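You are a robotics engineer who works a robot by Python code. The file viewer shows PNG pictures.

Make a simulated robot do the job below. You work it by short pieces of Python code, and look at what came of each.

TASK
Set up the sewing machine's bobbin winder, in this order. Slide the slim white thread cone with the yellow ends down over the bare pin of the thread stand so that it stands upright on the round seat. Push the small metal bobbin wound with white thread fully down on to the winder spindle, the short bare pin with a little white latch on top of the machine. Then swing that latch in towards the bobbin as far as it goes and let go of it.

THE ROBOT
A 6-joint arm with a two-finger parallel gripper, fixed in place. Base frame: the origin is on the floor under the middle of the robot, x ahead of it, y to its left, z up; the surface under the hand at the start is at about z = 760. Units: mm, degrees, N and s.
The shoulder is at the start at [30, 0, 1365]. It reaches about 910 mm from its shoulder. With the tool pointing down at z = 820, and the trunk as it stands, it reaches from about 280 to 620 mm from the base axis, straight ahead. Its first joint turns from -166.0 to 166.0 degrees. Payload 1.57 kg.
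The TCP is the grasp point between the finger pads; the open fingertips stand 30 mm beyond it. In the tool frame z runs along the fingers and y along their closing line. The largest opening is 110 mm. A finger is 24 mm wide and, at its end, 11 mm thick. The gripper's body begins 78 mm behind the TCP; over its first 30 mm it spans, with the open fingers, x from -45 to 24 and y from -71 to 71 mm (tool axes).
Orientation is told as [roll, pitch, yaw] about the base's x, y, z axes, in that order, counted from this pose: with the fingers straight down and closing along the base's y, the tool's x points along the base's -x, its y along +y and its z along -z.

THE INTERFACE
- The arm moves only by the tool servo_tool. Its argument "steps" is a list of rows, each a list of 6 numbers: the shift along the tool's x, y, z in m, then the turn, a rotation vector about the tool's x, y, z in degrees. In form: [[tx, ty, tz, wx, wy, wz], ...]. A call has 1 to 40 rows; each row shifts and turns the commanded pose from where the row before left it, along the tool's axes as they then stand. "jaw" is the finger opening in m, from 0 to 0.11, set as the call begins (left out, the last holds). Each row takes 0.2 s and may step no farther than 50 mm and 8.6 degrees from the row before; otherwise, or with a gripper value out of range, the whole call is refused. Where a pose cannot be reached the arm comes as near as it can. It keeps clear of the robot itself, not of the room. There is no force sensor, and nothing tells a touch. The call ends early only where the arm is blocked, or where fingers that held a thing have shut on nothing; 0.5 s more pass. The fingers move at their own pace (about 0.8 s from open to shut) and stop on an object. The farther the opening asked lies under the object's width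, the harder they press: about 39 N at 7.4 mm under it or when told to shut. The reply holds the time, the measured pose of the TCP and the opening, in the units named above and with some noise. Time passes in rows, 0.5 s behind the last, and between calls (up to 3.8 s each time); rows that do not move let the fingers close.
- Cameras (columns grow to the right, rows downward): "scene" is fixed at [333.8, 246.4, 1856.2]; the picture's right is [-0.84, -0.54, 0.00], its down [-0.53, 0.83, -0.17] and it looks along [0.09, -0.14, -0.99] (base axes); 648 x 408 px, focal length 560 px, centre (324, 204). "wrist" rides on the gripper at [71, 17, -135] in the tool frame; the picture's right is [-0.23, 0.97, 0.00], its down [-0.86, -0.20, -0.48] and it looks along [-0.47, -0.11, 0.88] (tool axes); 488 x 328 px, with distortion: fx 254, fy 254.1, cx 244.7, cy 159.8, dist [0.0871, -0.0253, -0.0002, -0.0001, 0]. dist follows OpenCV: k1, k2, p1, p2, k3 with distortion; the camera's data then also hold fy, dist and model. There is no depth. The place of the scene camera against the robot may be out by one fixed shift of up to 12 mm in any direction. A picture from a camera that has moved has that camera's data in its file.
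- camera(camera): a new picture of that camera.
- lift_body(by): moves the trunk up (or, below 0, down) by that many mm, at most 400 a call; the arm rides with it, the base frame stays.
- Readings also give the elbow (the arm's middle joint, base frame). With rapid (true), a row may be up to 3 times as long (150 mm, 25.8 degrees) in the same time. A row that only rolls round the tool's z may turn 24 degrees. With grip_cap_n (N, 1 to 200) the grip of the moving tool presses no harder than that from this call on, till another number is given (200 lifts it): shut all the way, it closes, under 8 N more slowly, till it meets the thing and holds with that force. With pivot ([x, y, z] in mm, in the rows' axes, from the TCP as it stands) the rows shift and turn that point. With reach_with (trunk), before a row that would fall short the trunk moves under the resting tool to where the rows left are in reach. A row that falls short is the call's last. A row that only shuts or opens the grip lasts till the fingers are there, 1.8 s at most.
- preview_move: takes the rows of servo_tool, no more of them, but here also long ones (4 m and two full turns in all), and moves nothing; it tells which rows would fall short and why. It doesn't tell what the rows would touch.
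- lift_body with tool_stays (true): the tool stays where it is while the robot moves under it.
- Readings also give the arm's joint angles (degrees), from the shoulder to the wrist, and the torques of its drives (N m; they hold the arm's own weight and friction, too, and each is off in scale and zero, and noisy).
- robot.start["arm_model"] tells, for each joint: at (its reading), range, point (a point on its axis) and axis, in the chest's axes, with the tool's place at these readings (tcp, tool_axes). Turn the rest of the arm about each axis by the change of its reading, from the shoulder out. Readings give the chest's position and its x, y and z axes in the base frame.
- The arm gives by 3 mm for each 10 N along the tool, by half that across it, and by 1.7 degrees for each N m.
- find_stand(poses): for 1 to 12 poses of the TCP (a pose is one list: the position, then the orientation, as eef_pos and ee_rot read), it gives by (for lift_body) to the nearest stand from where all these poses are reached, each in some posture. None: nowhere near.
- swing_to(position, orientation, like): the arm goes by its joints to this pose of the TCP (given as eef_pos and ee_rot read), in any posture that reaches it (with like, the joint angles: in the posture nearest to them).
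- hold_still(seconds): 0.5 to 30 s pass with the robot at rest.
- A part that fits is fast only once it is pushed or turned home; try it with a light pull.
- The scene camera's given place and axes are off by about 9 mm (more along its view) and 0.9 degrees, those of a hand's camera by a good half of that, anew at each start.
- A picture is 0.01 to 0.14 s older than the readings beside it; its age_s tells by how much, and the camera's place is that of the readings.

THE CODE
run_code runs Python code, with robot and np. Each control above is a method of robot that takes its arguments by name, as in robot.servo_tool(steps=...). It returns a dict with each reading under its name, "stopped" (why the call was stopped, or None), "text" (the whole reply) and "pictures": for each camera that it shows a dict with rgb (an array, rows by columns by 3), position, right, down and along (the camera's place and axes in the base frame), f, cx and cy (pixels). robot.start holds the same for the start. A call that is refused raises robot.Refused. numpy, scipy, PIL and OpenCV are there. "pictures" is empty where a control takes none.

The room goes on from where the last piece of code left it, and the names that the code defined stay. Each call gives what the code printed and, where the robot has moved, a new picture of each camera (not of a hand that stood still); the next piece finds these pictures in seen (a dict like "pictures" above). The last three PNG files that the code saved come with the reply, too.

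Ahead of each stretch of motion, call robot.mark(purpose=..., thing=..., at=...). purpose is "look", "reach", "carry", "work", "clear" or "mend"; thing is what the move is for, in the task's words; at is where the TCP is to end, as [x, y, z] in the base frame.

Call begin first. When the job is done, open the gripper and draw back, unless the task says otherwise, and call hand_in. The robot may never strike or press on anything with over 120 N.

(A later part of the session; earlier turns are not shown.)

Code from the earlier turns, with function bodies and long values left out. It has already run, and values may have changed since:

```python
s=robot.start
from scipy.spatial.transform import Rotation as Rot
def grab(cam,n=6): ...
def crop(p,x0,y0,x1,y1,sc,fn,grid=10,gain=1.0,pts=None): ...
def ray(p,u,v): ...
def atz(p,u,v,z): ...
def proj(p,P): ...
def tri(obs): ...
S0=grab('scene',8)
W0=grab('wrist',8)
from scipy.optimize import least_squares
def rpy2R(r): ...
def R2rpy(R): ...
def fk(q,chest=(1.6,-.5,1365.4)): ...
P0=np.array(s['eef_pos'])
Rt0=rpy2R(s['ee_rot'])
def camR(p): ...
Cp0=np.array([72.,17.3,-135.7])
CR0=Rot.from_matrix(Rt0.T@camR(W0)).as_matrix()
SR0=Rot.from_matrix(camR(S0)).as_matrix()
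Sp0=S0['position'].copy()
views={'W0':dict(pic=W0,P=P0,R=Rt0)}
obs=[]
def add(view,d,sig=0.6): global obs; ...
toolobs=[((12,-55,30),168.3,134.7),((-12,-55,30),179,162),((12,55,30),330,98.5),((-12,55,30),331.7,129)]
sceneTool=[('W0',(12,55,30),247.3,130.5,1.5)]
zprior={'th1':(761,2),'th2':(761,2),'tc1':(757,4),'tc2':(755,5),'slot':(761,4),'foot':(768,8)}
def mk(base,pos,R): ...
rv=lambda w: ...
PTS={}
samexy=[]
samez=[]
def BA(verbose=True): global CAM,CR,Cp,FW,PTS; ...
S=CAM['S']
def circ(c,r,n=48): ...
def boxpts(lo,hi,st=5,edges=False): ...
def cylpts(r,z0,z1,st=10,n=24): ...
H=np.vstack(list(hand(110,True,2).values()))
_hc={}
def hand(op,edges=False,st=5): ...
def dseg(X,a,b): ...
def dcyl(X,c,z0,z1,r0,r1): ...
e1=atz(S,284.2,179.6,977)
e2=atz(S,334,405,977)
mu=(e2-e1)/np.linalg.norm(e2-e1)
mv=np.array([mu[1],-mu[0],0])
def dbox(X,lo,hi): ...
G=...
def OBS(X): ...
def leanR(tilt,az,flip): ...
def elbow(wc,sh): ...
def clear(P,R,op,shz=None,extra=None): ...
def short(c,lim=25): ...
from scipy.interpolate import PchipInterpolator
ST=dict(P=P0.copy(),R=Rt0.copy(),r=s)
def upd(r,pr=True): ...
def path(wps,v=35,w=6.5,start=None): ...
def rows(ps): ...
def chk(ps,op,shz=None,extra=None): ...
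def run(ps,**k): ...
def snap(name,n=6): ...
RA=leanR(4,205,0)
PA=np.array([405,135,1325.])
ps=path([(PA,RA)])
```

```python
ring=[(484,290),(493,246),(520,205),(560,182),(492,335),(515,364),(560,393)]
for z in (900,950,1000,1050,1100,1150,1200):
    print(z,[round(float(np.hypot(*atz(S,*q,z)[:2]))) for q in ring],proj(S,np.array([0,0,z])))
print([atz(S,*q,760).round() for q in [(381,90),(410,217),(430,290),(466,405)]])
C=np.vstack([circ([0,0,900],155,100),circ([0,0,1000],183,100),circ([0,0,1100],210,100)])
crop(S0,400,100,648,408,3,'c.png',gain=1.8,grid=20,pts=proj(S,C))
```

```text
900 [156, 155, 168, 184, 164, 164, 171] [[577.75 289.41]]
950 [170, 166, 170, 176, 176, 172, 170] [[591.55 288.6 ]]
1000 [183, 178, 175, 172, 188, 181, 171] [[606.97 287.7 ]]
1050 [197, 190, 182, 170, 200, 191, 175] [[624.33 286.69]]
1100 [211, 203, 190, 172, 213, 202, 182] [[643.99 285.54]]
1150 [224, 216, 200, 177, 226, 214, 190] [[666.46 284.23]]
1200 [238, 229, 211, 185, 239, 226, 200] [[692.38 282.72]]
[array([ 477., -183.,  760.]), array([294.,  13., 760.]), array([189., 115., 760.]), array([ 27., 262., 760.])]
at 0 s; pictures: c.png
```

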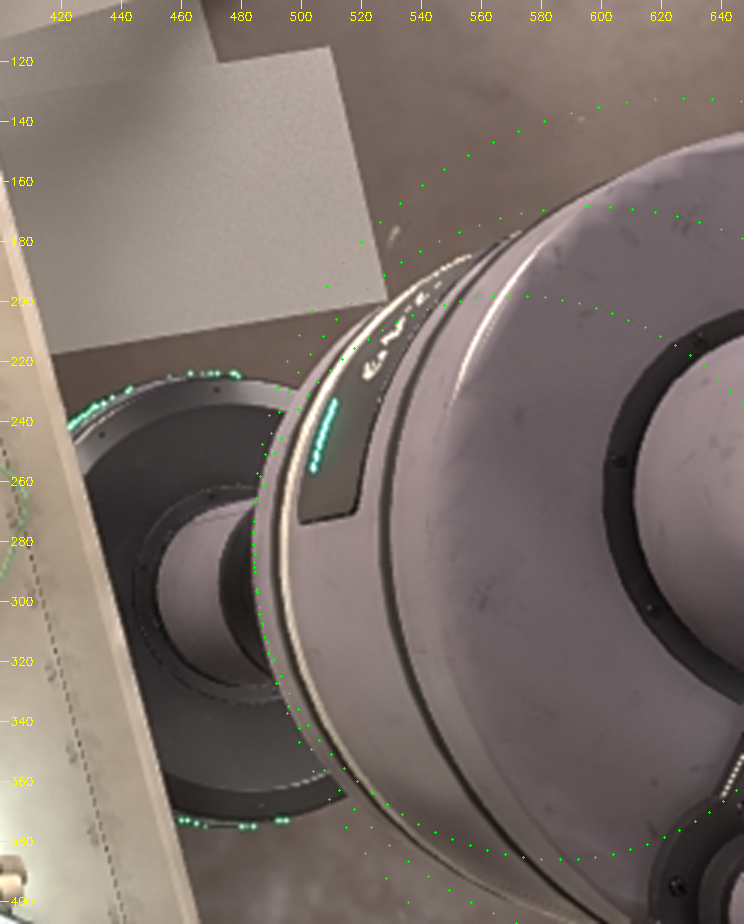

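```python
robot.mark(purpose='reach',thing='slim white thread cone with the yellow ends',at=[507,335,880])
run(ps,jaw=0.058)
W1=snap('W1')
crop(W1,150,0,488,230,5,'a.png',gain=1.3)
```

```text
clock: 1.6
eef_pos: [404.3, 133.2, 1324.7]
ee_rot: [-0.2, -4.1, 24.8]
grip_width: 58.4
joint angles: [-19.4, 9.0, 0.0, 111.9, -17.1, 64.5, -23.1]
joint torques: [0.08, -12.28, -0.91, -7.34, 0.08, -0.11, -0.03]
elbow: [115.6, 28.7, 1699.2]
joints allow a turn about the tool's z of: [190.0, -150.0]
trunk travel left (down, up): [-358.0, 232.0]
chest position: [1.4, -0.5, 1365.4]
chest axes: [[1.0, 0.0, 0.0001], [0.0, 1.0, 0.0], [-0.0001, 0.0, 1.0]]
pose from picture [ 407.11  133.26 1324.3 ] [-0.11 -4.1  24.92] reading [ 404.3  133.2 1324.7] [-0.2 -4.1 24.8]
at 2 s; pictures: scene, wrist, a.png
```

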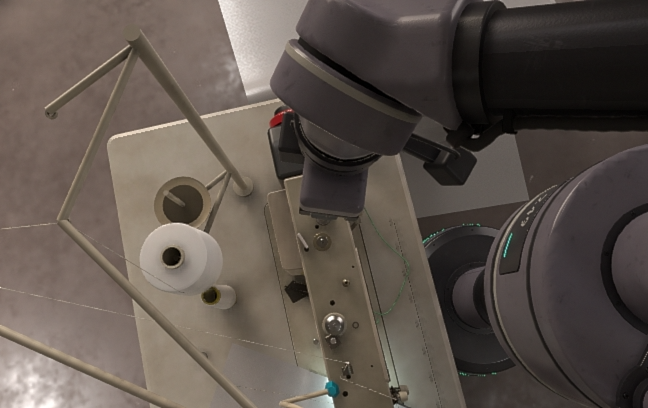

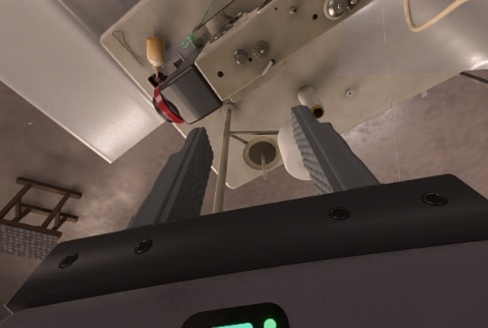

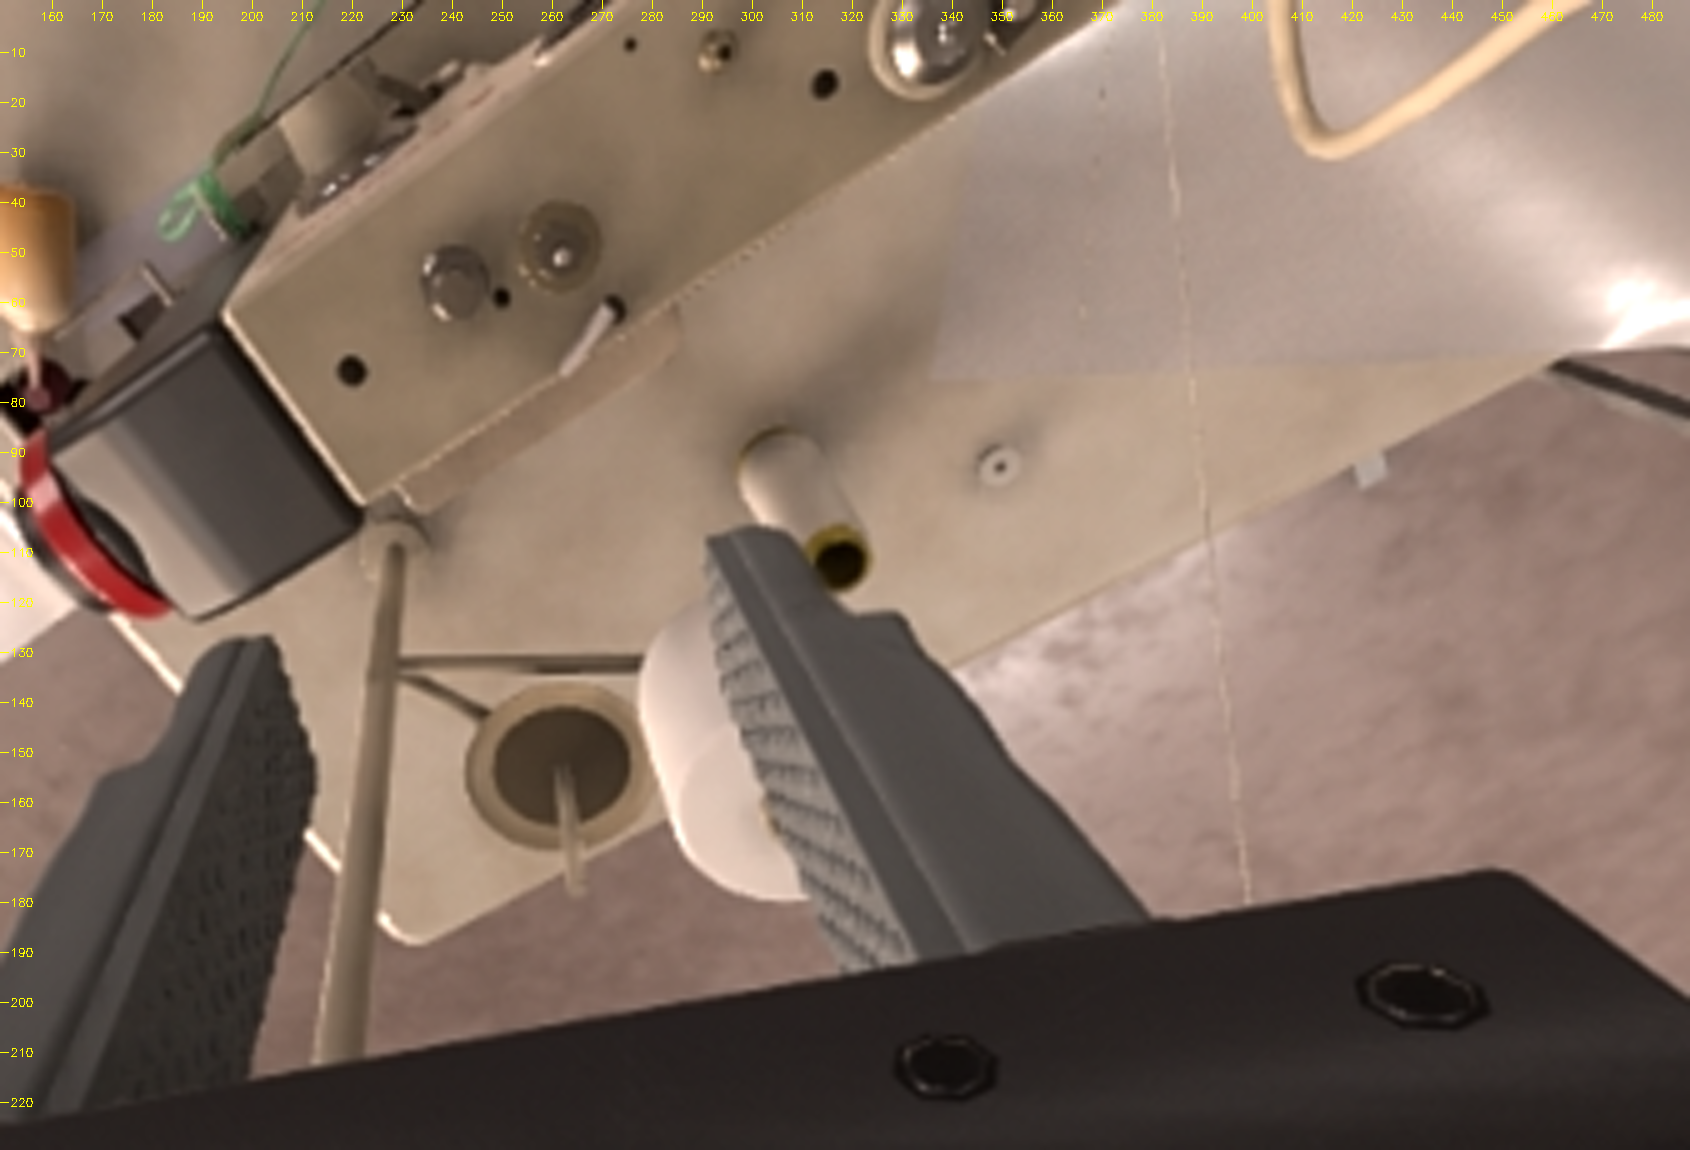

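```python
def fkr(r):
    P,R,_=fk(r['joint angles'],(0,0,0));A=np.array(r['chest axes']).T
    return A@P+r['chest position'],A@R
a=fkr(ST['r']);print(a[0],R2rpy(a[1]));a=fkr(s);print(a[0],R2rpy(a[1]))
print(seen['wrist']['position'],W1['position'],ST['R'].T@(W1['position']-ST['P']))
upd(robot.lift_body(by=-190))
W2=snap('W2');a=fkr(ST['r']);print(a[0],R2rpy(a[1]),ST['R'].T@(W2['position']-ST['P']))
crop(W2,150,0,488,230,5,'a.png',gain=1.3)
crop(W2,200,40,330,150,11,'b.png',gain=1.3)
```

```text
[ 405.85  132.9  1324.88] [-0.04 -4.07 24.76]
[ 522.4    73.04 1304.1 ] [ 0.05 -0.05 -0.06]
[ 324.4  114.6 1455.1] [ 324.4  114.6 1455.1] [  70.8    16.16 -135.87]
clock: 4.6
eef_pos: [404.6, 133.0, 1134.7]
ee_rot: [0.0, -4.0, 24.7]
grip_width: 58.4
joint angles: [-19.4, 9.0, 0.0, 111.8, -17.1, 64.6, -23.2]
joint torques: [-0.33, -12.39, -0.82, -6.75, 0.05, -0.23, 0.02]
elbow: [118.2, 28.3, 1506.6]
trunk travel left (down, up): [-168.0, 422.0]
chest position: [0.5, 0.2, 1176.8]
chest axes: [[1.0, 0.0, -0.0001], [0.0, 1.0, 0.0], [0.0001, 0.0, 1.0]]
pose from picture [ 407.65  133.21 1134.24] [-0.07 -3.93 24.81] reading [ 404.6  133.  1134.7] [ 0.  -4.  24.7]
[ 405.19  133.81 1136.71] [-0.02 -4.08 24.81] [  70.35   16.6  -135.84]
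at 5 s; pictures: scene, wrist, a.png, b.png
```

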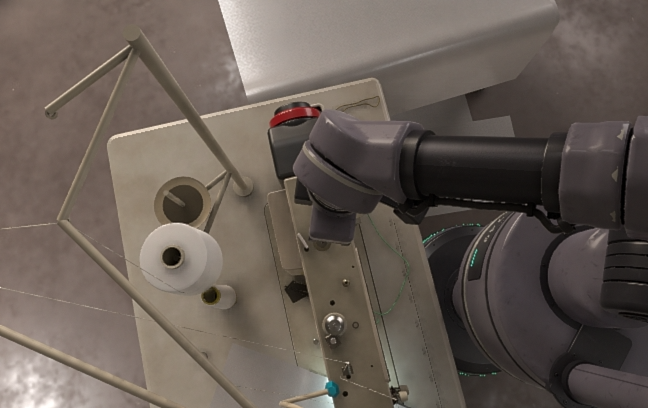

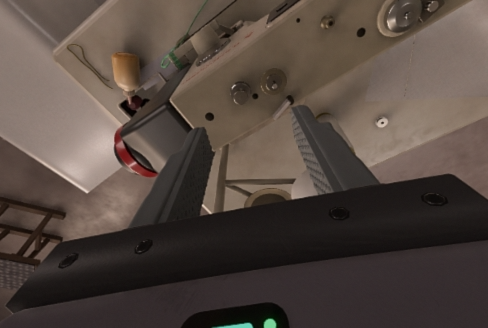

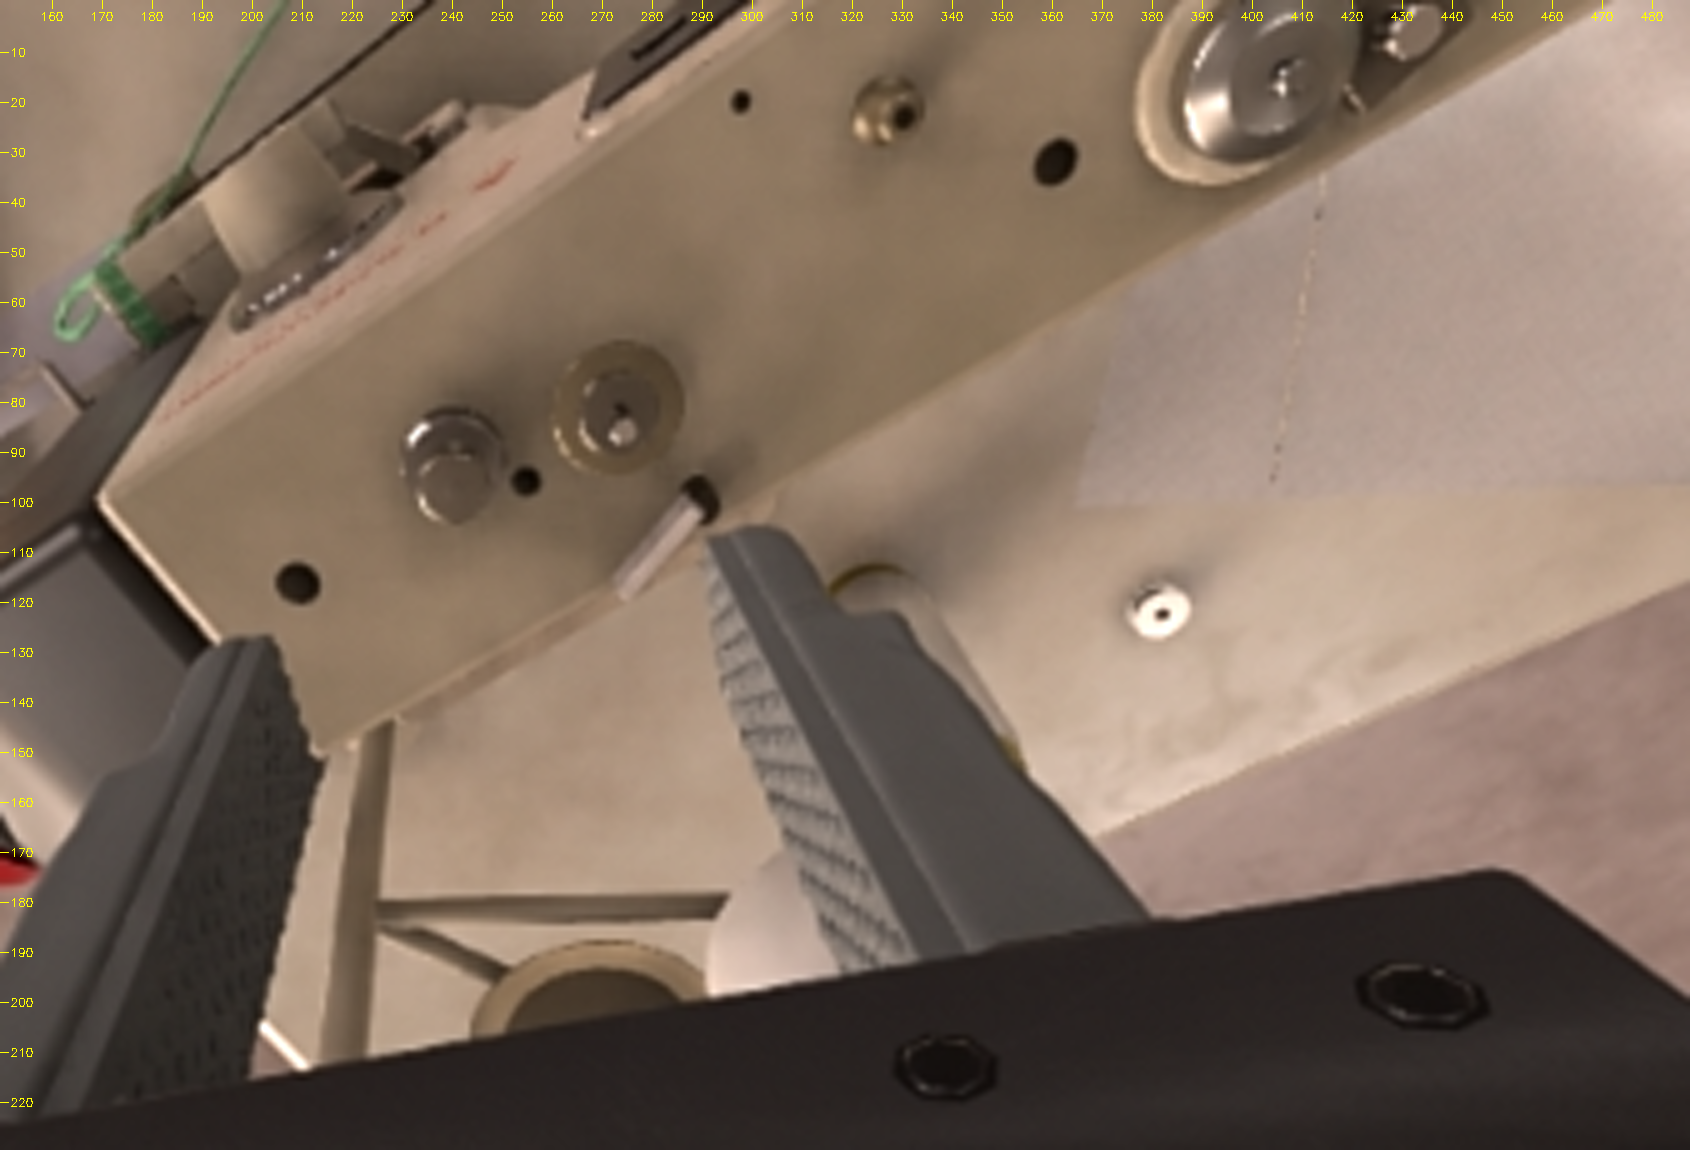

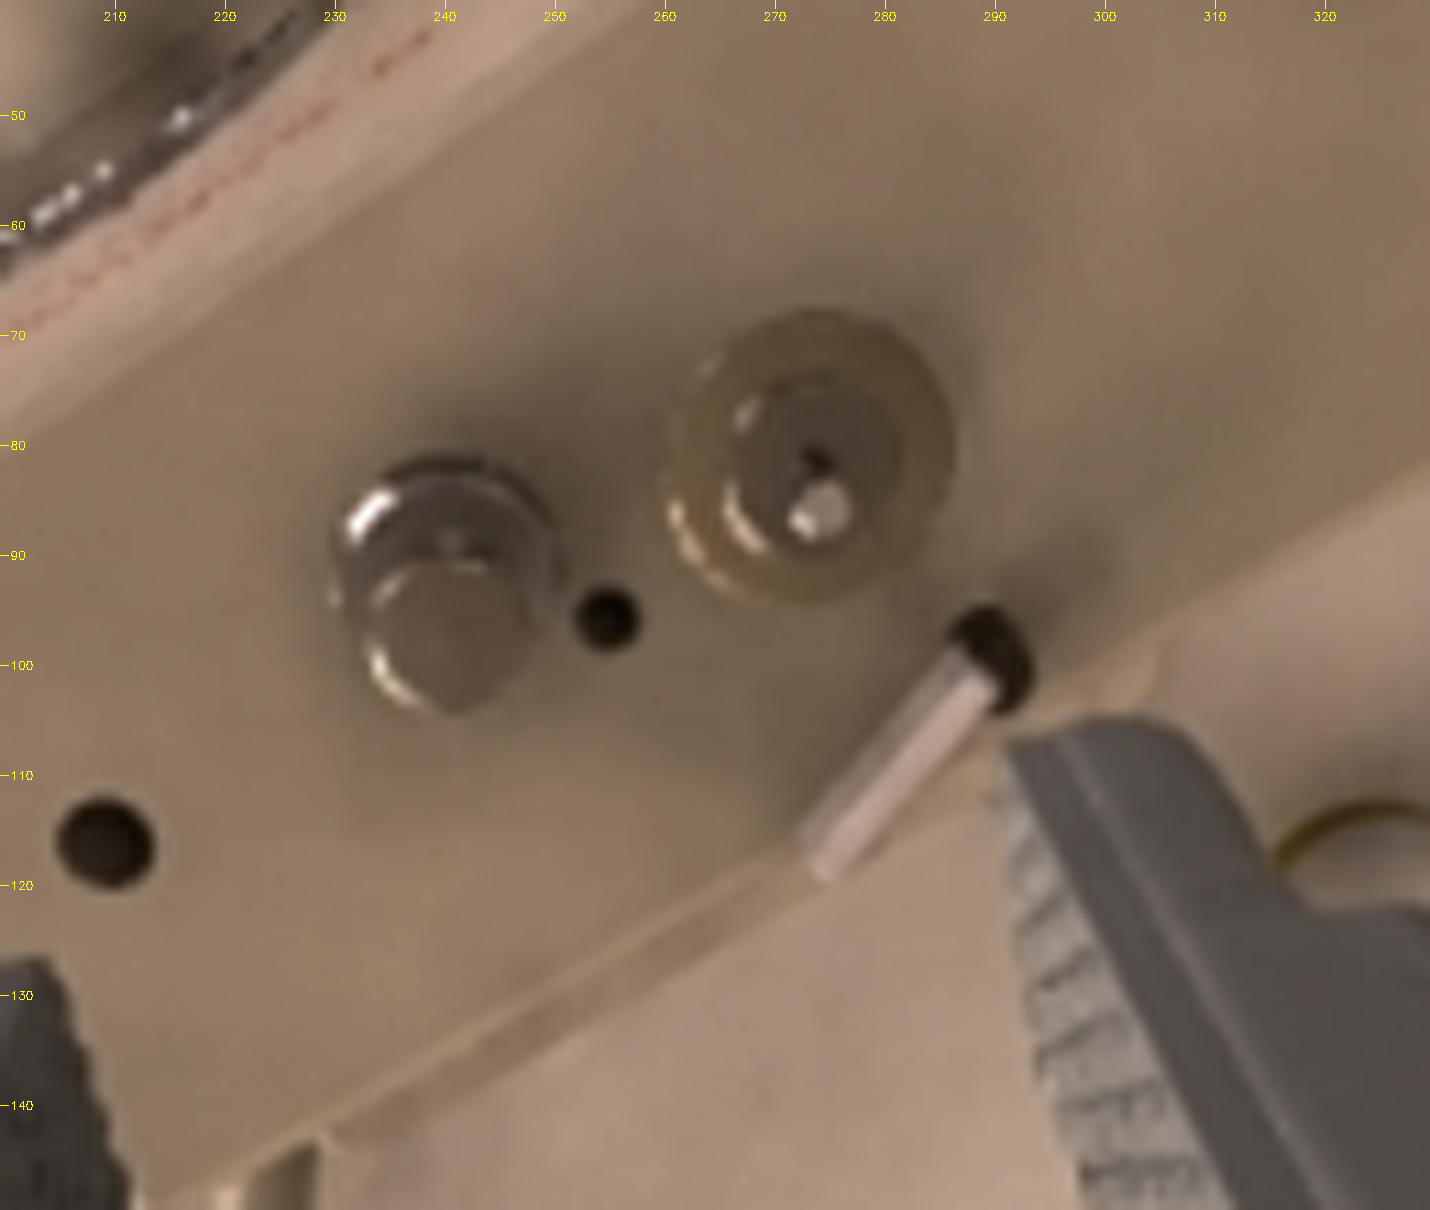

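```python
def blob(p,u,v,r,dark=True):
    g=p['rgb'].mean(2)
    for it in range(4):
        yy,xx=np.mgrid[0:g.shape[0],0:g.shape[1]];d=np.hypot(xx-u,yy-v)
        bg=np.median(g[(d>r)&(d<r+1.5)]);m=d<=r
        w=(bg-g[m]) if dark else (g[m]-bg); w=np.clip(w/w.max()-0.2,0,0.6)
        u,v=(w*xx[m]).sum()/w.sum(),(w*yy[m]).sum()/w.sum()
    return (round(u,2),round(v,2),0.25)
CN=np.array([70.8,16.6,-135.5])
def setpose(n):
    v=views[n];p=v['pic'];Rp=Rot.from_matrix(camR(p)).as_matrix()@CR0.T
    v['Pp']=p['position']-Rp@CN;v['Rp']=Rp;v['P']=(v['Pp']+v['Pr'])/2;v['R']=Rot.from_matrix([Rp,v['Rr']]).mean().as_matrix()
    CAM[n]=mk(p,v['P']+v['R']@Cp,v['R']@CR);CAM[n]['P']=v['P'];CAM[n]['R']=v['R']
def snap(name,n=6):
    p=grab('wrist',n);views[name]=dict(pic=p,Pr=ST['P'],Rr=ST['R'],r=ST['r'],sc=grab('scene',4));setpose(name)
    print('pose from picture',views[name]['Pp'],R2rpy(views[name]['Rp']));return p
views['W0'].update(Pr=P0,Rr=Rt0,r=s)
for n in views:setpose(n)
add('S',{'hole':blob(S0,313.3,189.2,5),'h2':blob(S0,316.5,226.3,3),'h3':blob(S0,352.7,266.3,3),'h4':blob(S0,332,302.3,4),'h5':blob(S0,371.5,365.7,3),'h6':blob(S0,344.8,393.4,4),'disc':(321.8,241.3,.4),'sptop':(321.5,240.2,1),'pintop':(165.3,192,.5),'latchtip':(297.8,232.8,.7),'cloth':(232,343,1),'lamp1':(281,403,1.5)})
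add('W0',{'hole':blob(W0,254.3,16.3,6)})
add('W1',{'hole':blob(W1,220,73.8,5),'h2':blob(W1,250,59.2,2.7),'h3':blob(W1,275.7,8.5,3),'h4':blob(W1,314.6,16.4,4.5),'disc':(261.3,48.8,.5),'sptop':(262,51,.7),'bob':blob(W1,349.8,93,2.3),'slimtop':(317.5,112),'seat':(262,152.6),'pintop':(264.9,177.4),'latchtip':(262.6,74.8,.7),'cloth':(335.6,75.6,1),'lamp1':(414.5,28.5,1.5),'mc2':(194.5,62),'tc1':(232.5,188.5,2),'foot':(228.7,109.5,1)})
add('W2',{'hole':blob(W2,209.2,116.2,6.5),'h2':blob(W2,254.8,95.8,4),'h3':blob(W2,297.9,19.9,4),'h4':blob(W2,360.7,31.9,7),'disc':(273.3,81,.4),'sptop':(274.2,85.8,.4),'bob':blob(W2,382.1,122.3,3),'latchtip':(274.2,119.2,.7),'cloth':(364.8,101,1),'mc2':(169.5,99.5)})
toolobs+=[((12,-29.2,30),203.6,126.8),((12,29.2,30),290.8,107.2)]
import inspect
PSIG=[0.8,0.12]
def BA(verbose=True,only=None):
    global CAM,PTS,Cp,CR,FW
    names=sorted({o[1] for o in obs}); names=[n for n in names if sum(o[1]==n for o in obs)>1 or n in zprior or any(n in q[:2] for q in samexy+samez)]
    vs=list(views)
    def unpack(x):
        cams={'S':mk(S0,Sp0+x[0:3],SR0@rv(x[3:6]))}
        cp=Cp0+x[6:9];cr=CR0@rv(x[9:12])
        cams['T']=mk(W0,cp,cr);tp={}
        for i,v in enumerate(vs):
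            d=x[14+6*i:20+6*i];P=views[v]['P']+d[:3];R=rv(d[3:])@views[v]['R']
            cams[v]=mk(views[v]['pic'],P+R@cp,R@cr);tp[v]=(P,R);cams[v]['P']=P;cams[v]['R']=R
        k=14+6*len(vs)
        return cams,tp,{n:x[k+3*i:k+3*i+3] for i,n in enumerate(names)},cp,cr
    x0=np.zeros(14+6*len(vs)+3*len(names));x0[6:9]=Cp-Cp0;c0=unpack(x0)[0]
    for i,n in enumerate(names):
        o=[o for o in obs if o[1]==n][0]
        x0[14+6*len(vs)+3*i:][:3]=PTS.get(n,atz(c0[o[0]],o[2],o[3],800))
    ob=sorted([o for o in obs if o[1] in names],key=lambda o:o[0]);grp={}
    for o in ob: grp.setdefault(o[0],[]).append(o)
    ga={v:np.array([o[2:] for o in g]) for v,g in grp.items()}
    def res(x):
        cams,tp,pts,cp,cr=unpack(x);r=[]
        for v,g in grp.items(): r+=list(((proj(cams[v],np.array([pts[o[1]] for o in g]))-ga[v][:,:2])/ga[v][:,2:]).ravel())
        for c,u,w in toolobs: r+=list((proj(cams['T'],np.array([c[0]+np.sign(c[0])*x[12],c[1],c[2]+x[13]]))[0]-(u,w))/0.6)
        for v,c,u,w,sg in sceneTool: r+=list((proj(cams['S'],tp[v][0]+tp[v][1]@c)[0]-(u,w))/sg)
        for n,(z,sg) in zprior.items():
            if n in pts: r.append((pts[n][2]-z)/sg)
        for a,b,sg in samexy: r+=list((pts[a][:2]-pts[b][:2])/sg)
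        for a,b,sg in samez: r.append((pts[a][2]-pts[b][2])/sg)
        r+=list(x[0:3]/9)+list(x[3:6]/0.7)+list(x[6:9]/4)+list(x[9:12]/0.4)+[x[12]/1.0,x[13]/0.5]
        for i in range(len(vs)): r+=list(x[14+6*i:17+6*i]/PSIG[0])+list(x[17+6*i:20+6*i]/PSIG[1])
        return np.array(r)
    sol=least_squares(res,x0,loss='soft_l1',f_scale=2,x_scale='jac')
    CAM,tp,PTS,Cp,CR=unpack(sol.x);FW=sol.x[12:14]
    sd=np.sqrt(np.diag(np.linalg.pinv(sol.jac.T@sol.jac)))
    if verbose:
        print('cost',round(sol.cost,1),'scene',sol.x[:6],'wrist',sol.x[6:12],'+-',sd[6:12],FW)
        r=res(sol.x)
        for i,n in enumerate(names):
            bad=[(o[0],(r[2*j:2*j+2]*o[4]).round(1).tolist()) for j,o in enumerate(ob) if o[1]==n and np.hypot(*r[2*j:2*j+2])>2]
            if only is None or n in only or bad: print(n,PTS[n].round(1),'+-',sd[14+6*len(vs)+3*i:][:3].round(1),bad)
        print('tool res',r[2*len(ob):][:2*len(toolobs)+2*len(sceneTool)])
        for v in vs: print(v,'fit-reading',tp[v][0]-views[v]['Pr'],'fit-pic',tp[v][0]-views[v]['Pp'],R2rpy(tp[v][1]))
samez=[('hole','h2',0.7),('h2','h3',0.7),('h3','h4',0.7)];samexy=[('seat','pintop',0.5),('disc','sptop',0.3)]
BA()
```

```text
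cost 18.3 scene [  6.7   -3.67 -12.89   0.95  -0.32   0.76] wrist [-5.   -4.58  3.06 -0.28 -0.14 -0.12] +- [0.76 0.8  0.81 0.24 0.24 0.17] [-1.09 -0.06]
bigtop [ 569.7  299.1 1043. ] +- [2.1 2.  3.8] []
bob [495.5 447.  765.6] +- [3.1 4.7 8. ] []
cloth [460.5 394.3 759.4] +- [2.8 3.6 7.9] []
disc [401.7 162.7 979.4] +- [1.3 1.1 3.3] []
foot [607.2 130.9 767.2] +- [3.  2.2 6.5] []
h2 [421.2 146.8 979.8] +- [1.2 1.1 2.4] []
h3 [341.5 170.7 980.2] +- [1.1 1.1 2.4] []
h4 [339.9 234.1 980.6] +- [1.2 1.4 2.4] []
hole [456.4  99.5 979.5] +- [1.3 1.  2.4] []
lamp1 [327.2 396.8 982.4] +- [2.1 3.9 8.5] []
latchtip [438.5 172.6 995.3] +- [1.6 1.3 3.9] []
mc1 [504.4 110.4 978.6] +- [1.9 1.3 6.8] []
mc2 [447.3  52.2 974.5] +- [1.5 1.2 3.4] []
pintop [ 638.   226.5 1020.6] +- [2.7 1.8 4.1] []
seat [637.9 226.6 919.6] +- [2.7 1.8 4.8] []
slimtop [518.2 329.  900.6] +- [2.3 2.4 4.9] []
slot [566.7 -90.  760.8] +- [2.9 2.9 4. ] []
sptop [401.8 162.7 995.8] +- [1.3 1.1 3.2] []
tab [487.2 -14.1 765. ] +- [ 3.6  5.7 26.1] []
tc1 [893.1 190.3 757.2] +- [5.3 4.2 3.9] []
tc2 [ 499.8 -202.5  754.6] +- [4.1 4.6 5. ] []
th1 [ 534.3 -101.3  761.1] +- [2.5 2.4 2. ] []
th2 [ 520.9 -104.5  761. ] +- [2.5 2.3 2. ] []
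tool res [-0.4  -0.24  0.47 -0.81  0.17 -0.33  0.75  0.9   0.82 -0.08 -2.16  0.76
  1.67 -0.16]
W0 fit-reading [-1.22  0.27  0.49] fit-pic [ 1.28 -0.8  -0.44] [-0.13  0.03 -0.04]
W1 fit-reading [-0.1   0.2   0.21] fit-pic [-0.14  0.25 -0.14] [-0.14 -4.12 24.86]
W2 fit-reading [0.18 0.12 0.17] fit-pic [-0.1   0.01 -0.12] [-0.07 -3.98 24.83]
at 5 s; pictures: none, as the robot has not moved
```

```python
S=CAM['S']
o,d1=ray(S,347,362);_,d2=ray(S,0,287);n=np.cross(d1,d2)
TP=[]
for uv in [(381,0),(385,42),(391.2,108),(399.5,180)]:
    o2,d=ray(CAM['W1'],*uv);TP.append(o2+d*((o-o2)@n)/(d@n));print(TP[-1])
td=(TP[-1]-TP[0]);td/=td[0]
G['thr']=(TP[0]+td*(272-TP[0][0]),TP[0]+td*(730-TP[0][0]));print(G['thr'])
G.update(big=(569.7,299),pole=(607,131),pin=(638,226.5),slim=(518,329.5),seatz=922,bigz=1030,mz=980,H=132,lamp=[(272,341,990),(327,397,985),(270,420,985)])
for tilt in (30,35,40):
  for gh,dep in ((110,20),(95,20),(80,20)):
    print('tilt',tilt,gh,dep)
    for az in (180,190,197,204):
        R=leanR(tilt,az,0);P=np.array([*G['slim'],760+gh])-dep*R[:,2]
        print('   pick',az,short(clear(P,R,52,1176)))
    for az in (170,185,200):
        R=leanR(tilt,az,0);P=np.array([*G['pin'],920+gh])-dep*R[:,2]
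        print('   place',az,short(clear(P,R,46,1176)),short(clear(P+[0,0,112],R,36,1176)))
```

```text
[ 304.53  302.33 1033.03]
[ 348.74  315.06 1069.75]
[ 417.84  335.22 1124.25]
[ 491.21  356.57 1182.56]
(array([ 272.  ,  292.88, 1006.97]), array([ 730.  ,  425.95, 1373.85]))
tilt 30 110 20
   pick 180 {'big': (7, 'fing'), 'thread': (-45, 'fore')}
   pick 190 {'big': (1, 'fing'), 'thread': (-29, 'fore')}
   pick 197 {'big': (-2, 'fing'), 'mach': (21, 'cam'), 'thread': (-13, 'fore')}
   pick 204 {'big': (-6, 'fing'), 'mach': (13, 'cam'), 'thread': (3, 'fore')}
   place 170 {'big': (16, 'fing')} {'over': (9, 'fore'), 'thread2': (23, 'body')}
   place 185 {'big': (13, 'fing')} {'over': (24, 'wrist')}
   place 200 {'big': (12, 'fing'), 'pole': (20, 'body')} {'pole': (20, 'body'), 'over': (24, 'wrist')}
tilt 30 95 20
   pick 180 {'big': (10, 'body'), 'thread': (-45, 'fore')}
   pick 190 {'big': (5, 'body'), 'thread': (-26, 'fore')}
   pick 197 {'big': (2, 'body'), 'mach': (21, 'cam'), 'thread': (-11, 'fore')}
   pick 204 {'big': (-1, 'fing'), 'mach': (13, 'cam'), 'thread': (4, 'fore')}
   place 170 {'big': (9, 'fing')} {'over': (13, 'fore')}
   place 185 {'big': (5, 'fing')} {}
   place 200 {'big': (5, 'fing'), 'pole': (20, 'body')} {'pole': (20, 'body')}
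tilt 30 80 20
   pick 180 {'big': (9, 'body'), 'thread': (-39, 'fore')}
   pick 190 {'big': (5, 'body'), 'mach': (23, 'fore'), 'thread': (-24, 'fore')}
   pick 197 {'big': (1, 'body'), 'mach': (21, 'cam'), 'thread': (-9, 'fore')}
   pick 204 {'big': (-2, 'body'), 'mach': (13, 'cam'), 'thread': (7, 'fore')}
   place 170 {'big': (3, 'fing')} {'over': (20, 'fore')}
   place 185 {'big': (0, 'fing')} {}
   place 200 {'big': (3, 'fing'), 'pole': (20, 'body')} {'pole': (20, 'body')}
tilt 35 110 20
   pick 180 {'big': (9, 'fing'), 'thread': (-39, 'fore')}
   pick 190 {'big': (4, 'fing'), 'mach': (20, 'wrist'), 'thread': (-30, 'fore')}
   pick 197 {'big': (2, 'fing'), 'mach': (14, 'cam'), 'thread': (-12, 'fore')}
   pick 204 {'big': (-2, 'fing'), 'mach': (5, 'cam'), 'thread': (6, 'fore')}
   place 170 {'big': (14, 'fing')} {'over': (12, 'fore'), 'thread2': (22, 'body')}
   place 185 {'big': (11, 'fing')} {}
   place 200 {'big': (10, 'fing'), 'pole': (20, 'body')} {'pole': (20, 'body')}
tilt 35 95 20
   pick 180 {'big': (17, 'fing'), 'mach': (23, 'fore'), 'thread': (-42, 'fore')}
   pick 190 {'big': (12, 'fing'), 'mach': (12, 'fore'), 'thread': (-29, 'fore')}
   pick 197 {'big': (8, 'fing'), 'mach': (9, 'fore'), 'thread': (-12, 'fore')}
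   pick 204 {'big': (4, 'fing'), 'mach': (5, 'cam'), 'thread': (7, 'fore')}
   place 170 {'big': (6, 'fing')} {'over': (19, 'fore'), 'thread2': (23, 'body')}
   place 185 {'big': (3, 'fing')} {}
   place 200 {'big': (4, 'fing'), 'pole': (20, 'body')} {'pole': (20, 'body')}
tilt 35 80 20
   pick 180 {'big': (18, 'body'), 'mach': (15, 'fore'), 'thread': (-39, 'fore')}
   pick 190 {'big': (14, 'body'), 'mach': (1, 'fore'), 'thread': (-27, 'fore')}
   pick 197 {'big': (10, 'body'), 'mach': (-2, 'fore'), 'thread': (-9, 'fore')}
   pick 204 {'big': (6, 'body'), 'mach': (0, 'fore'), 'thread': (9, 'fore')}
   place 170 {'big': (-1, 'fing')} {}
   place 185 {'big': (-2, 'fing')} {}
   place 200 {'big': (3, 'fing'), 'pole': (20, 'body')} {'pole': (20, 'body')}
tilt 40 110 20
   pick 180 {'big': (12, 'fing'), 'mach': (15, 'wrist'), 'thread': (-34, 'fore')}
   pick 190 {'big': (8, 'fing'), 'mach': (1, 'wrist'), 'thread': (-32, 'fore')}
   pick 197 {'big': (4, 'fing'), 'mach': (-3, 'wrist'), 'thread': (-12, 'fore')}
   pick 204 {'big': (0, 'fing'), 'mach': (-1, 'cam'), 'thread': (8, 'fore')}
   place 170 {'big': (13, 'fing')} {'over': (18, 'fore'), 'thread2': (22, 'body')}
   place 185 {'big': (9, 'fing')} {}
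   place 200 {'big': (9, 'fing'), 'pole': (20, 'body')} {'pole': (20, 'body')}
tilt 40 95 20
   pick 180 {'big': (21, 'fing'), 'mach': (7, 'fore'), 'thread': (-38, 'fore')}
   pick 190 {'big': (16, 'fing'), 'mach': (-9, 'fore'), 'thread': (-31, 'fore')}
   pick 197 {'big': (13, 'fing'), 'mach': (-13, 'fore'), 'thread': (-11, 'fore')}
   pick 204 {'big': (8, 'fing'), 'mach': (-10, 'fore'), 'thread': (9, 'fore')}
   place 170 {'big': (4, 'fing')} {'thread2': (23, 'body')}
   place 185 {'big': (1, 'fing')} {}
   place 200 {'big': (3, 'fing'), 'pole': (20, 'body')} {'pole': (20, 'body')}
tilt 40 80 20
   pick 180 {'mach': (0, 'fore'), 'thread': (-38, 'fore')}
   pick 190 {'big': (23, 'body'), 'mach': (-20, 'fore'), 'thread': (-29, 'fore')}
   pick 197 {'big': (19, 'body'), 'mach': (-25, 'fore'), 'thread': (-9, 'fore')}
   pick 204 {'big': (15, 'body'), 'mach': (-22, 'fore'), 'thread': (11, 'fore')}
   place 170 {'big': (-4, 'fing')} {}
   place 185 {'big': (-4, 'fing')} {}
   place 200 {'big': (2, 'fing'), 'pole': (20, 'body')} {'pole': (20, 'body')}
at 5 s; pictures: none, as the robot has not moved
```

```python
def model():
    b=G['big'];sl=G['slim'];pn=G['pin']
    return np.vstack([circ([*b,1042],17),circ([*b,G['bigz']],49),circ([*b,928],53),circ([*sl,760+G['H']],16),circ([*sl,762],23),circ([*pn,921],47),circ([*pn,920],33),np.linspace([*pn,920],[*pn,1020],20),circ([495.5,447,770],10.5,20),np.linspace([*G['pole'],760],[*G['pole'],1100],30)])
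def pred(P,R,pic,fn):
    c=mk(W0,P+R@Cp,R@CR);crop(pic,0,0,488,328,2,fn,pts=proj(c,model()),grid=0,gain=.7)
RB=leanR(33,196,0);PB=np.array([462,275,1025.])
ps=path([((432,205,1095),leanR(18,200,0)),(PB,RB)],v=32,w=5.5);print(len(ps),chk(ps,58));print(robot.preview_move(steps=rows(ps))['text'])
pred(PB,RB,W2,'a.png')
```

```text
8 {'big': (36, 'fing', 7), 'pole': (139, 'fing', 4), 'mach': (61, 'fing', 7), 'lamp': (129, 'cam', 7), 'over': (108, 'fore', 4), 'thread': (19, 'body', 7), 'thread2': (61, 'fing', 7)}
every row is in reach
at 5 s; pictures: scene, wrist, a.png
```

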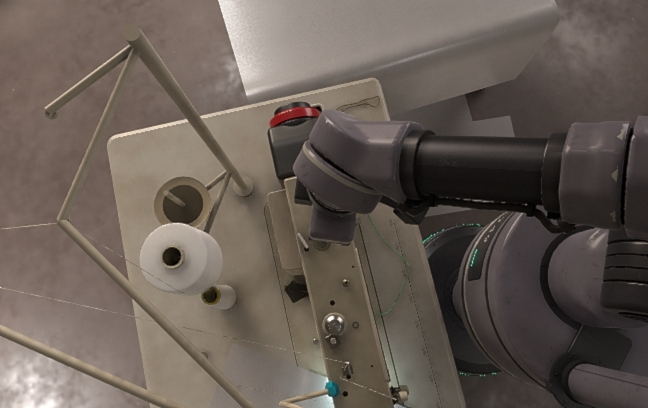

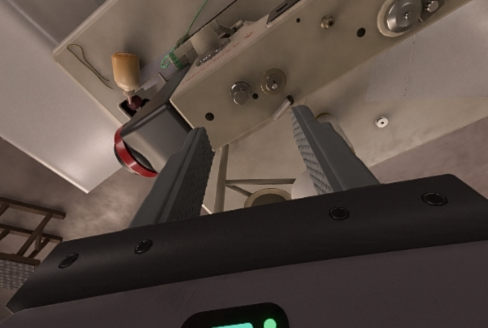

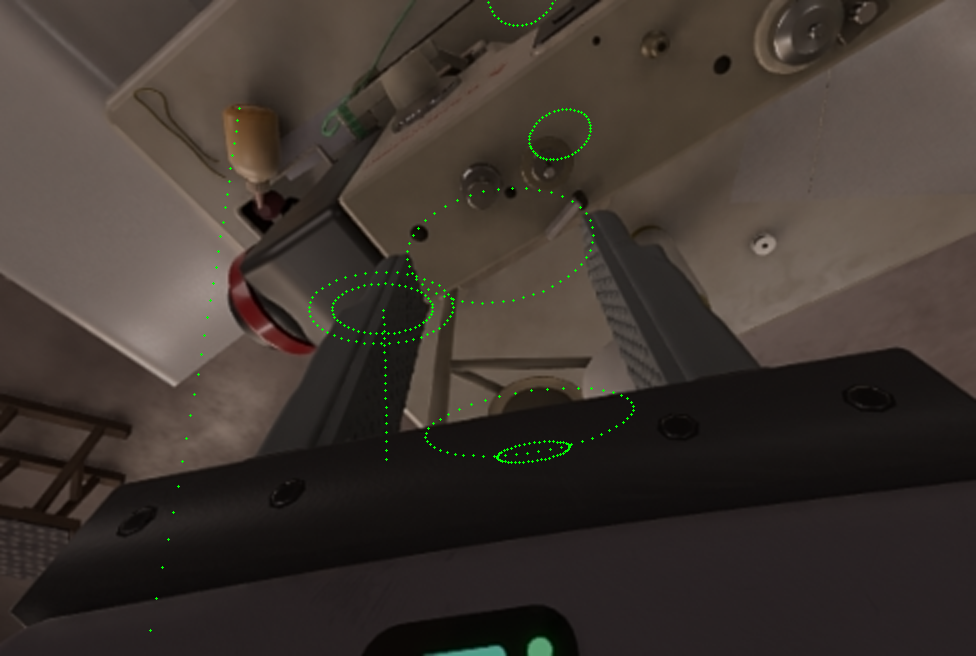

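```python
print('knob',tri([(S,334.3,324.8),(CAM['W2'],407.5,16)]),'screw',tri([(S,333,340.3),(CAM['W2'],433.5,6)]))
RB=leanR(29,197,0);PB=np.array([466,286,990.])
ps=path([((434,210,1085),leanR(16,201,0)),(PB,RB)],v=32,w=5.5);c=chk(ps,58);print(len(ps),c)
assert min(v[0] for v in c.values())>8
run(ps)
W3=snap('W3')
crop(W3,90,0,420,230,5,'a.png',gain=1.2,pts=proj(CAM['W3'],model()))
```

```text
knob (array([ 320.3,  259.7, 1000.3]), [0.5, 0.5]) screw (array([309.8, 279.9, 995.9]), [0.1, 0.1])
9 {'big': (27, 'fing', 8), 'pole': (140, 'body', 3), 'mach': (37, 'cam', 8), 'lamp': (110, 'cam', 8), 'over': (105, 'fore', 4), 'thread': (17, 'body', 7), 'thread2': (68, 'fing', 7)}
clock: 6.6
eef_pos: [463.8, 289.4, 990.2]
ee_rot: [0.2, -28.9, 17.4]
grip_width: 58.4
joint angles: [-38.2, 31.0, 0.0, 116.4, -65.0, 12.8, 76.6]
joint torques: [-0.02, -18.06, -0.72, -5.24, -0.11, -0.32, -0.01]
elbow: [194.2, 131.3, 1451.6]
joints allow a turn about the tool's z of: [100.0, -250.0]
trunk travel left (down, up): [-168.0, 422.0]
chest position: [0.3, 0.2, 1176.7]
chest axes: [[1.0, 0.0, 0.0001], [0.0, 1.0, 0.0], [-0.0001, 0.0, 1.0]]
pose from picture [463.21 289.47 989.52] [  0.08 -28.83  17.28]
at 7 s; pictures: scene, wrist, a.png
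```

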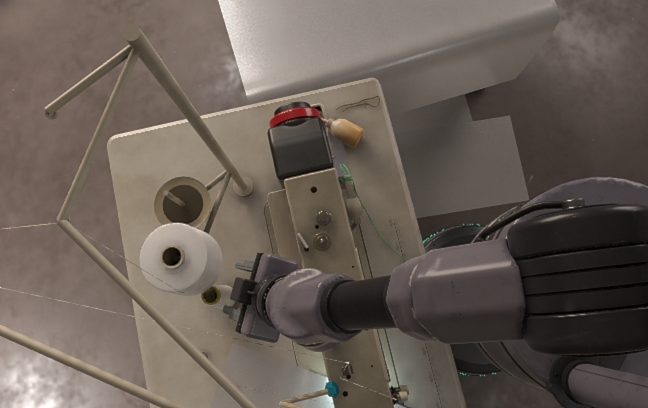

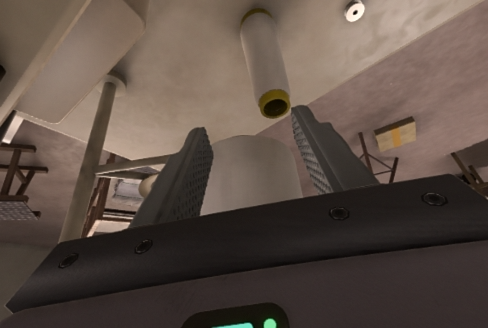

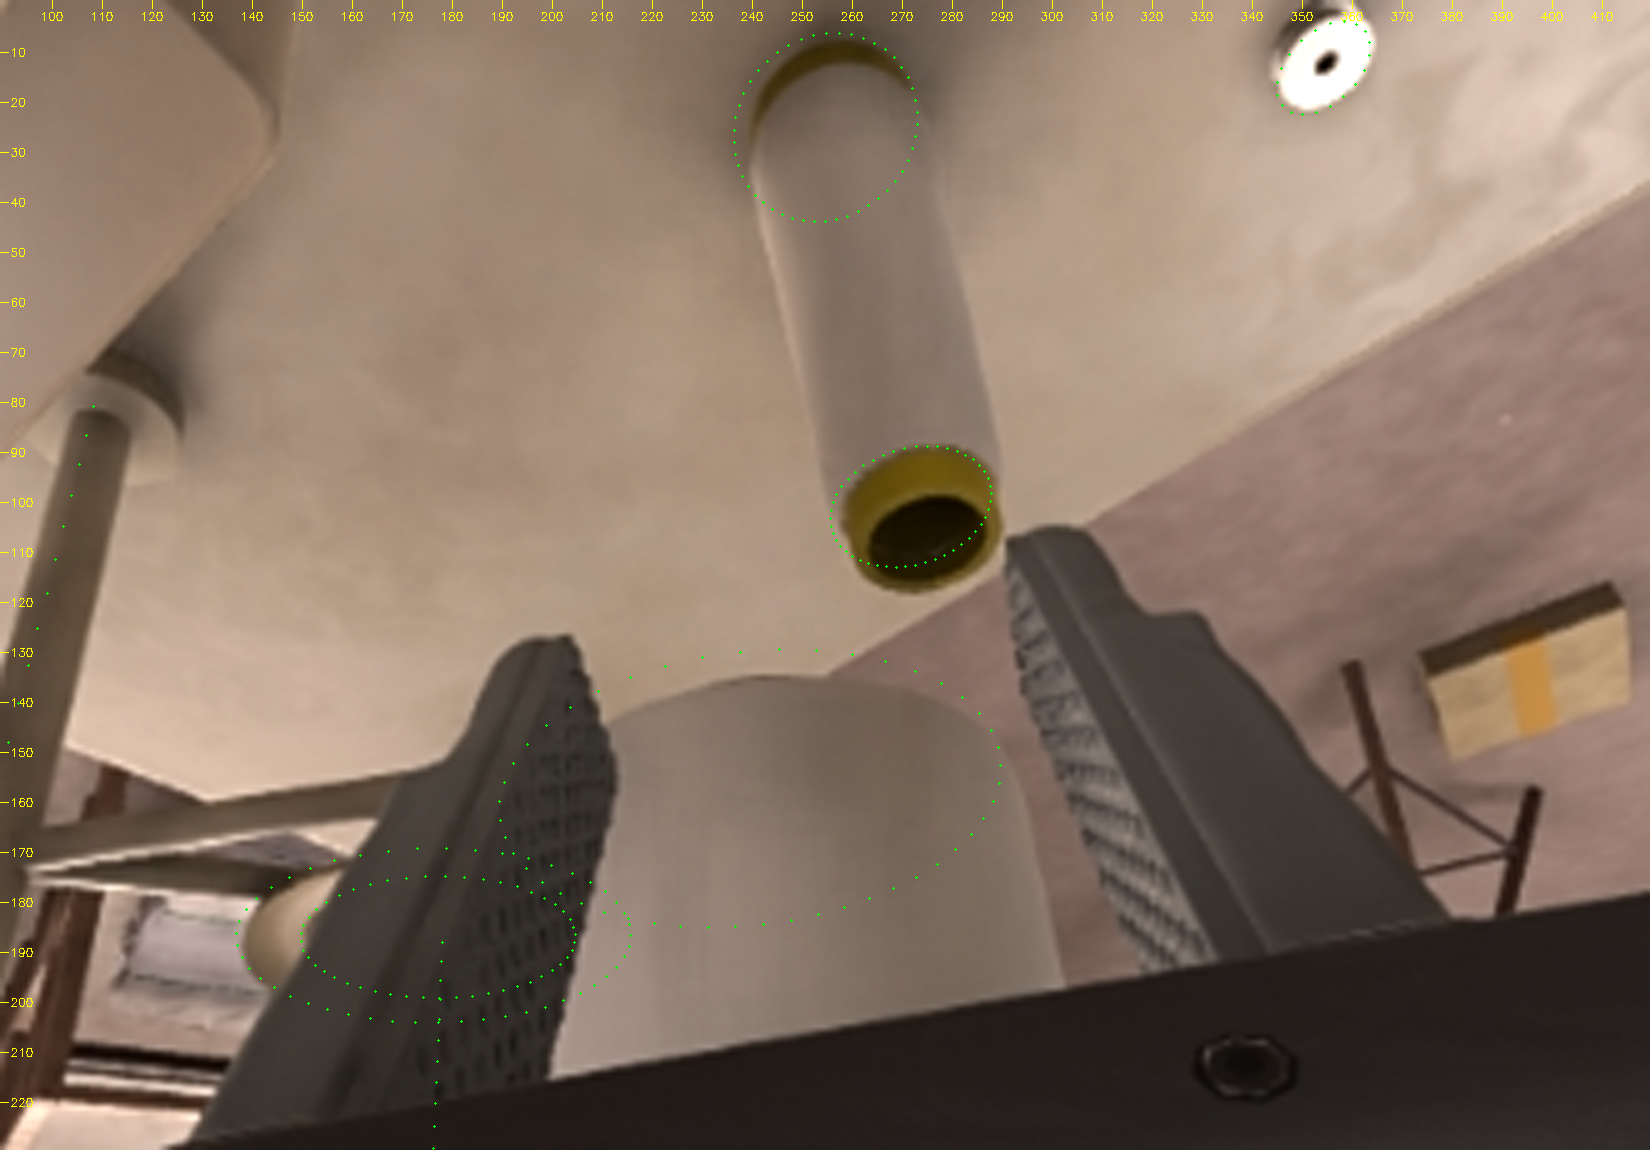

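```python
add('W3',{'slimtop':(274.8,107.3),'bob':blob(W3,354.9,12,4),'foot':(107.5,85.5,1.5)})
BA(only=['slimtop','bob','bigtop','seat','pintop','foot','sptop','cloth'])
S=CAM['S']
def fitcirc(ob,x0,free,verbose=True):
    # ob: [(view,u,v)], circle x,y,z,r
    x0=np.array(x0,float)
    def res(y):
        x=x0.copy();x[free]=y;r=[]
        for v,u,w in ob:
            q=atz(CAM[v],u,w,x[2]);C=proj(CAM[v],circ(x[:3],x[3],720))
            r.append(np.sign(np.hypot(*(q-x[:3])[:2])-x[3])*np.hypot(*(C-(u,w)).T).min())
        return r
    so=least_squares(res,x0[free],diff_step=1e-4);x=x0.copy();x[free]=so.x
    if verbose:print(x,so.fun)
    return x
sl=PTS['slimtop'];b=PTS['bigtop']
fitcirc([('W3',240,27),('W3',243,17),('W3',250,10),('W3',259,7.7),('W3',268,10.5),('W3',273,18),('W0',347.5,22),('W0',351,13),('W1',297.5,92),('W1',305,85),('W2',324,112.3),('W2',316,117),('S',236.3,298)],[*sl[:2],760,22],[0,1,3])
fitcirc([('W3',212,144),('W3',228,137.5),('W3',245,134.6),('W3',265,136),('W3',280,141),('W3',290,149),('W0',345.3,63),('W0',351,42),('W0',365,28),('W0',351,80),('W1',277.5,140),('W1',283,125),('S',222.3,260),('S',214,238),('S',214,283)],[*b[:2],930,52],[0,1,2,3])
fitcirc([('W3',263.2,110),('W3',277,98.7),('W3',286.6,104.5),('W3',273,115.8)],[*sl,12],[3])
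fitcirc([('W3',261,111),('W3',289.5,106),('W3',273,118.2)],[*sl,14],[3])
fitcirc([('W3',258,101),('W3',265,92),('W3',277,88.3),('W3',287,93)],[*sl[:2],890,14],[2,3])
crop(W3,220,0,380,150,8,'a.png',gain=1.2)
crop(views['W3']['sc'],190,210,430,380,6,'b.png',gain=1.6,pts=proj(S,CAM['W3']['P']+np.vstack(list(hand(58,True,3).values()))@CAM['W3']['R'].T))
```

```text
cost 19.3 scene [  6.02  -4.71 -11.49   0.85  -0.43   0.68] wrist [-4.7  -5.23  3.06 -0.32  0.07 -0.11] +- [0.64 0.6  0.8  0.2  0.17 0.16] [-1.07 -0.06]
bigtop [ 569.8  300.5 1042.9] +- [1.9 1.6 3.4] []
bob [494.6 448.  768.5] +- [2.9 3.3 5.2] []
cloth [460.2 396.1 760.6] +- [2.5 3.1 7.3] []
foot [607.1 132.7 769.4] +- [2.4 1.5 3.9] []
pintop [ 638.4  228.  1020.3] +- [2.4 1.2 3.7] []
seat [638.3 228.1 919.4] +- [2.4 1.3 4.3] []
slimtop [518.5 331.2 899.4] +- [1.9 1.2 2.1] []
sptop [401.9 163.6 995.4] +- [1.1 0.9 3. ] []
tool res [-0.4  -0.29  0.45 -0.8   0.18 -0.26  0.66  0.95  0.92 -0.13 -2.04  0.77
  1.9  -0.2 ]
W0 fit-reading [-1.26  0.38  0.5 ] fit-pic [ 1.24 -0.68 -0.43] [-0.13  0.04 -0.05]
W1 fit-reading [-0.11  0.11  0.34] fit-pic [-0.15  0.17 -0.01] [-0.15 -4.12 24.87]
W2 fit-reading [0.18 0.47 0.22] fit-pic [-0.11  0.37 -0.07] [-0.03 -4.01 24.83]
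W3 fit-reading [-0.24 -0.33 -0.55] fit-pic [ 0.36 -0.4   0.12] [  0.11 -28.85  17.35]
[518.9  332.82 760.    21.42] [-0.06 -0.14  0.06 -0.06  0.13 -0.15  0.25 -0.5   0.04 -0.02  0.13 -0.04
  0.47]
[569.2  300.52 934.68  53.02] [-0.78  0.11  0.51  0.19  0.06  0.16 -0.37  0.6   0.35  0.14 -0.26 -0.87
 -0.48  0.65 -0.37]
[518.46 331.2  899.35  11.53] [-0.11 -0.29  0.17  0.25]
[518.46 331.2  899.35  14.42] [-0.68  0.23  0.72]
[518.46 331.2  890.18  15.29] [-0.03 -0.21  0.19  0.03]
at 7 s; pictures: a.png, b.png
```

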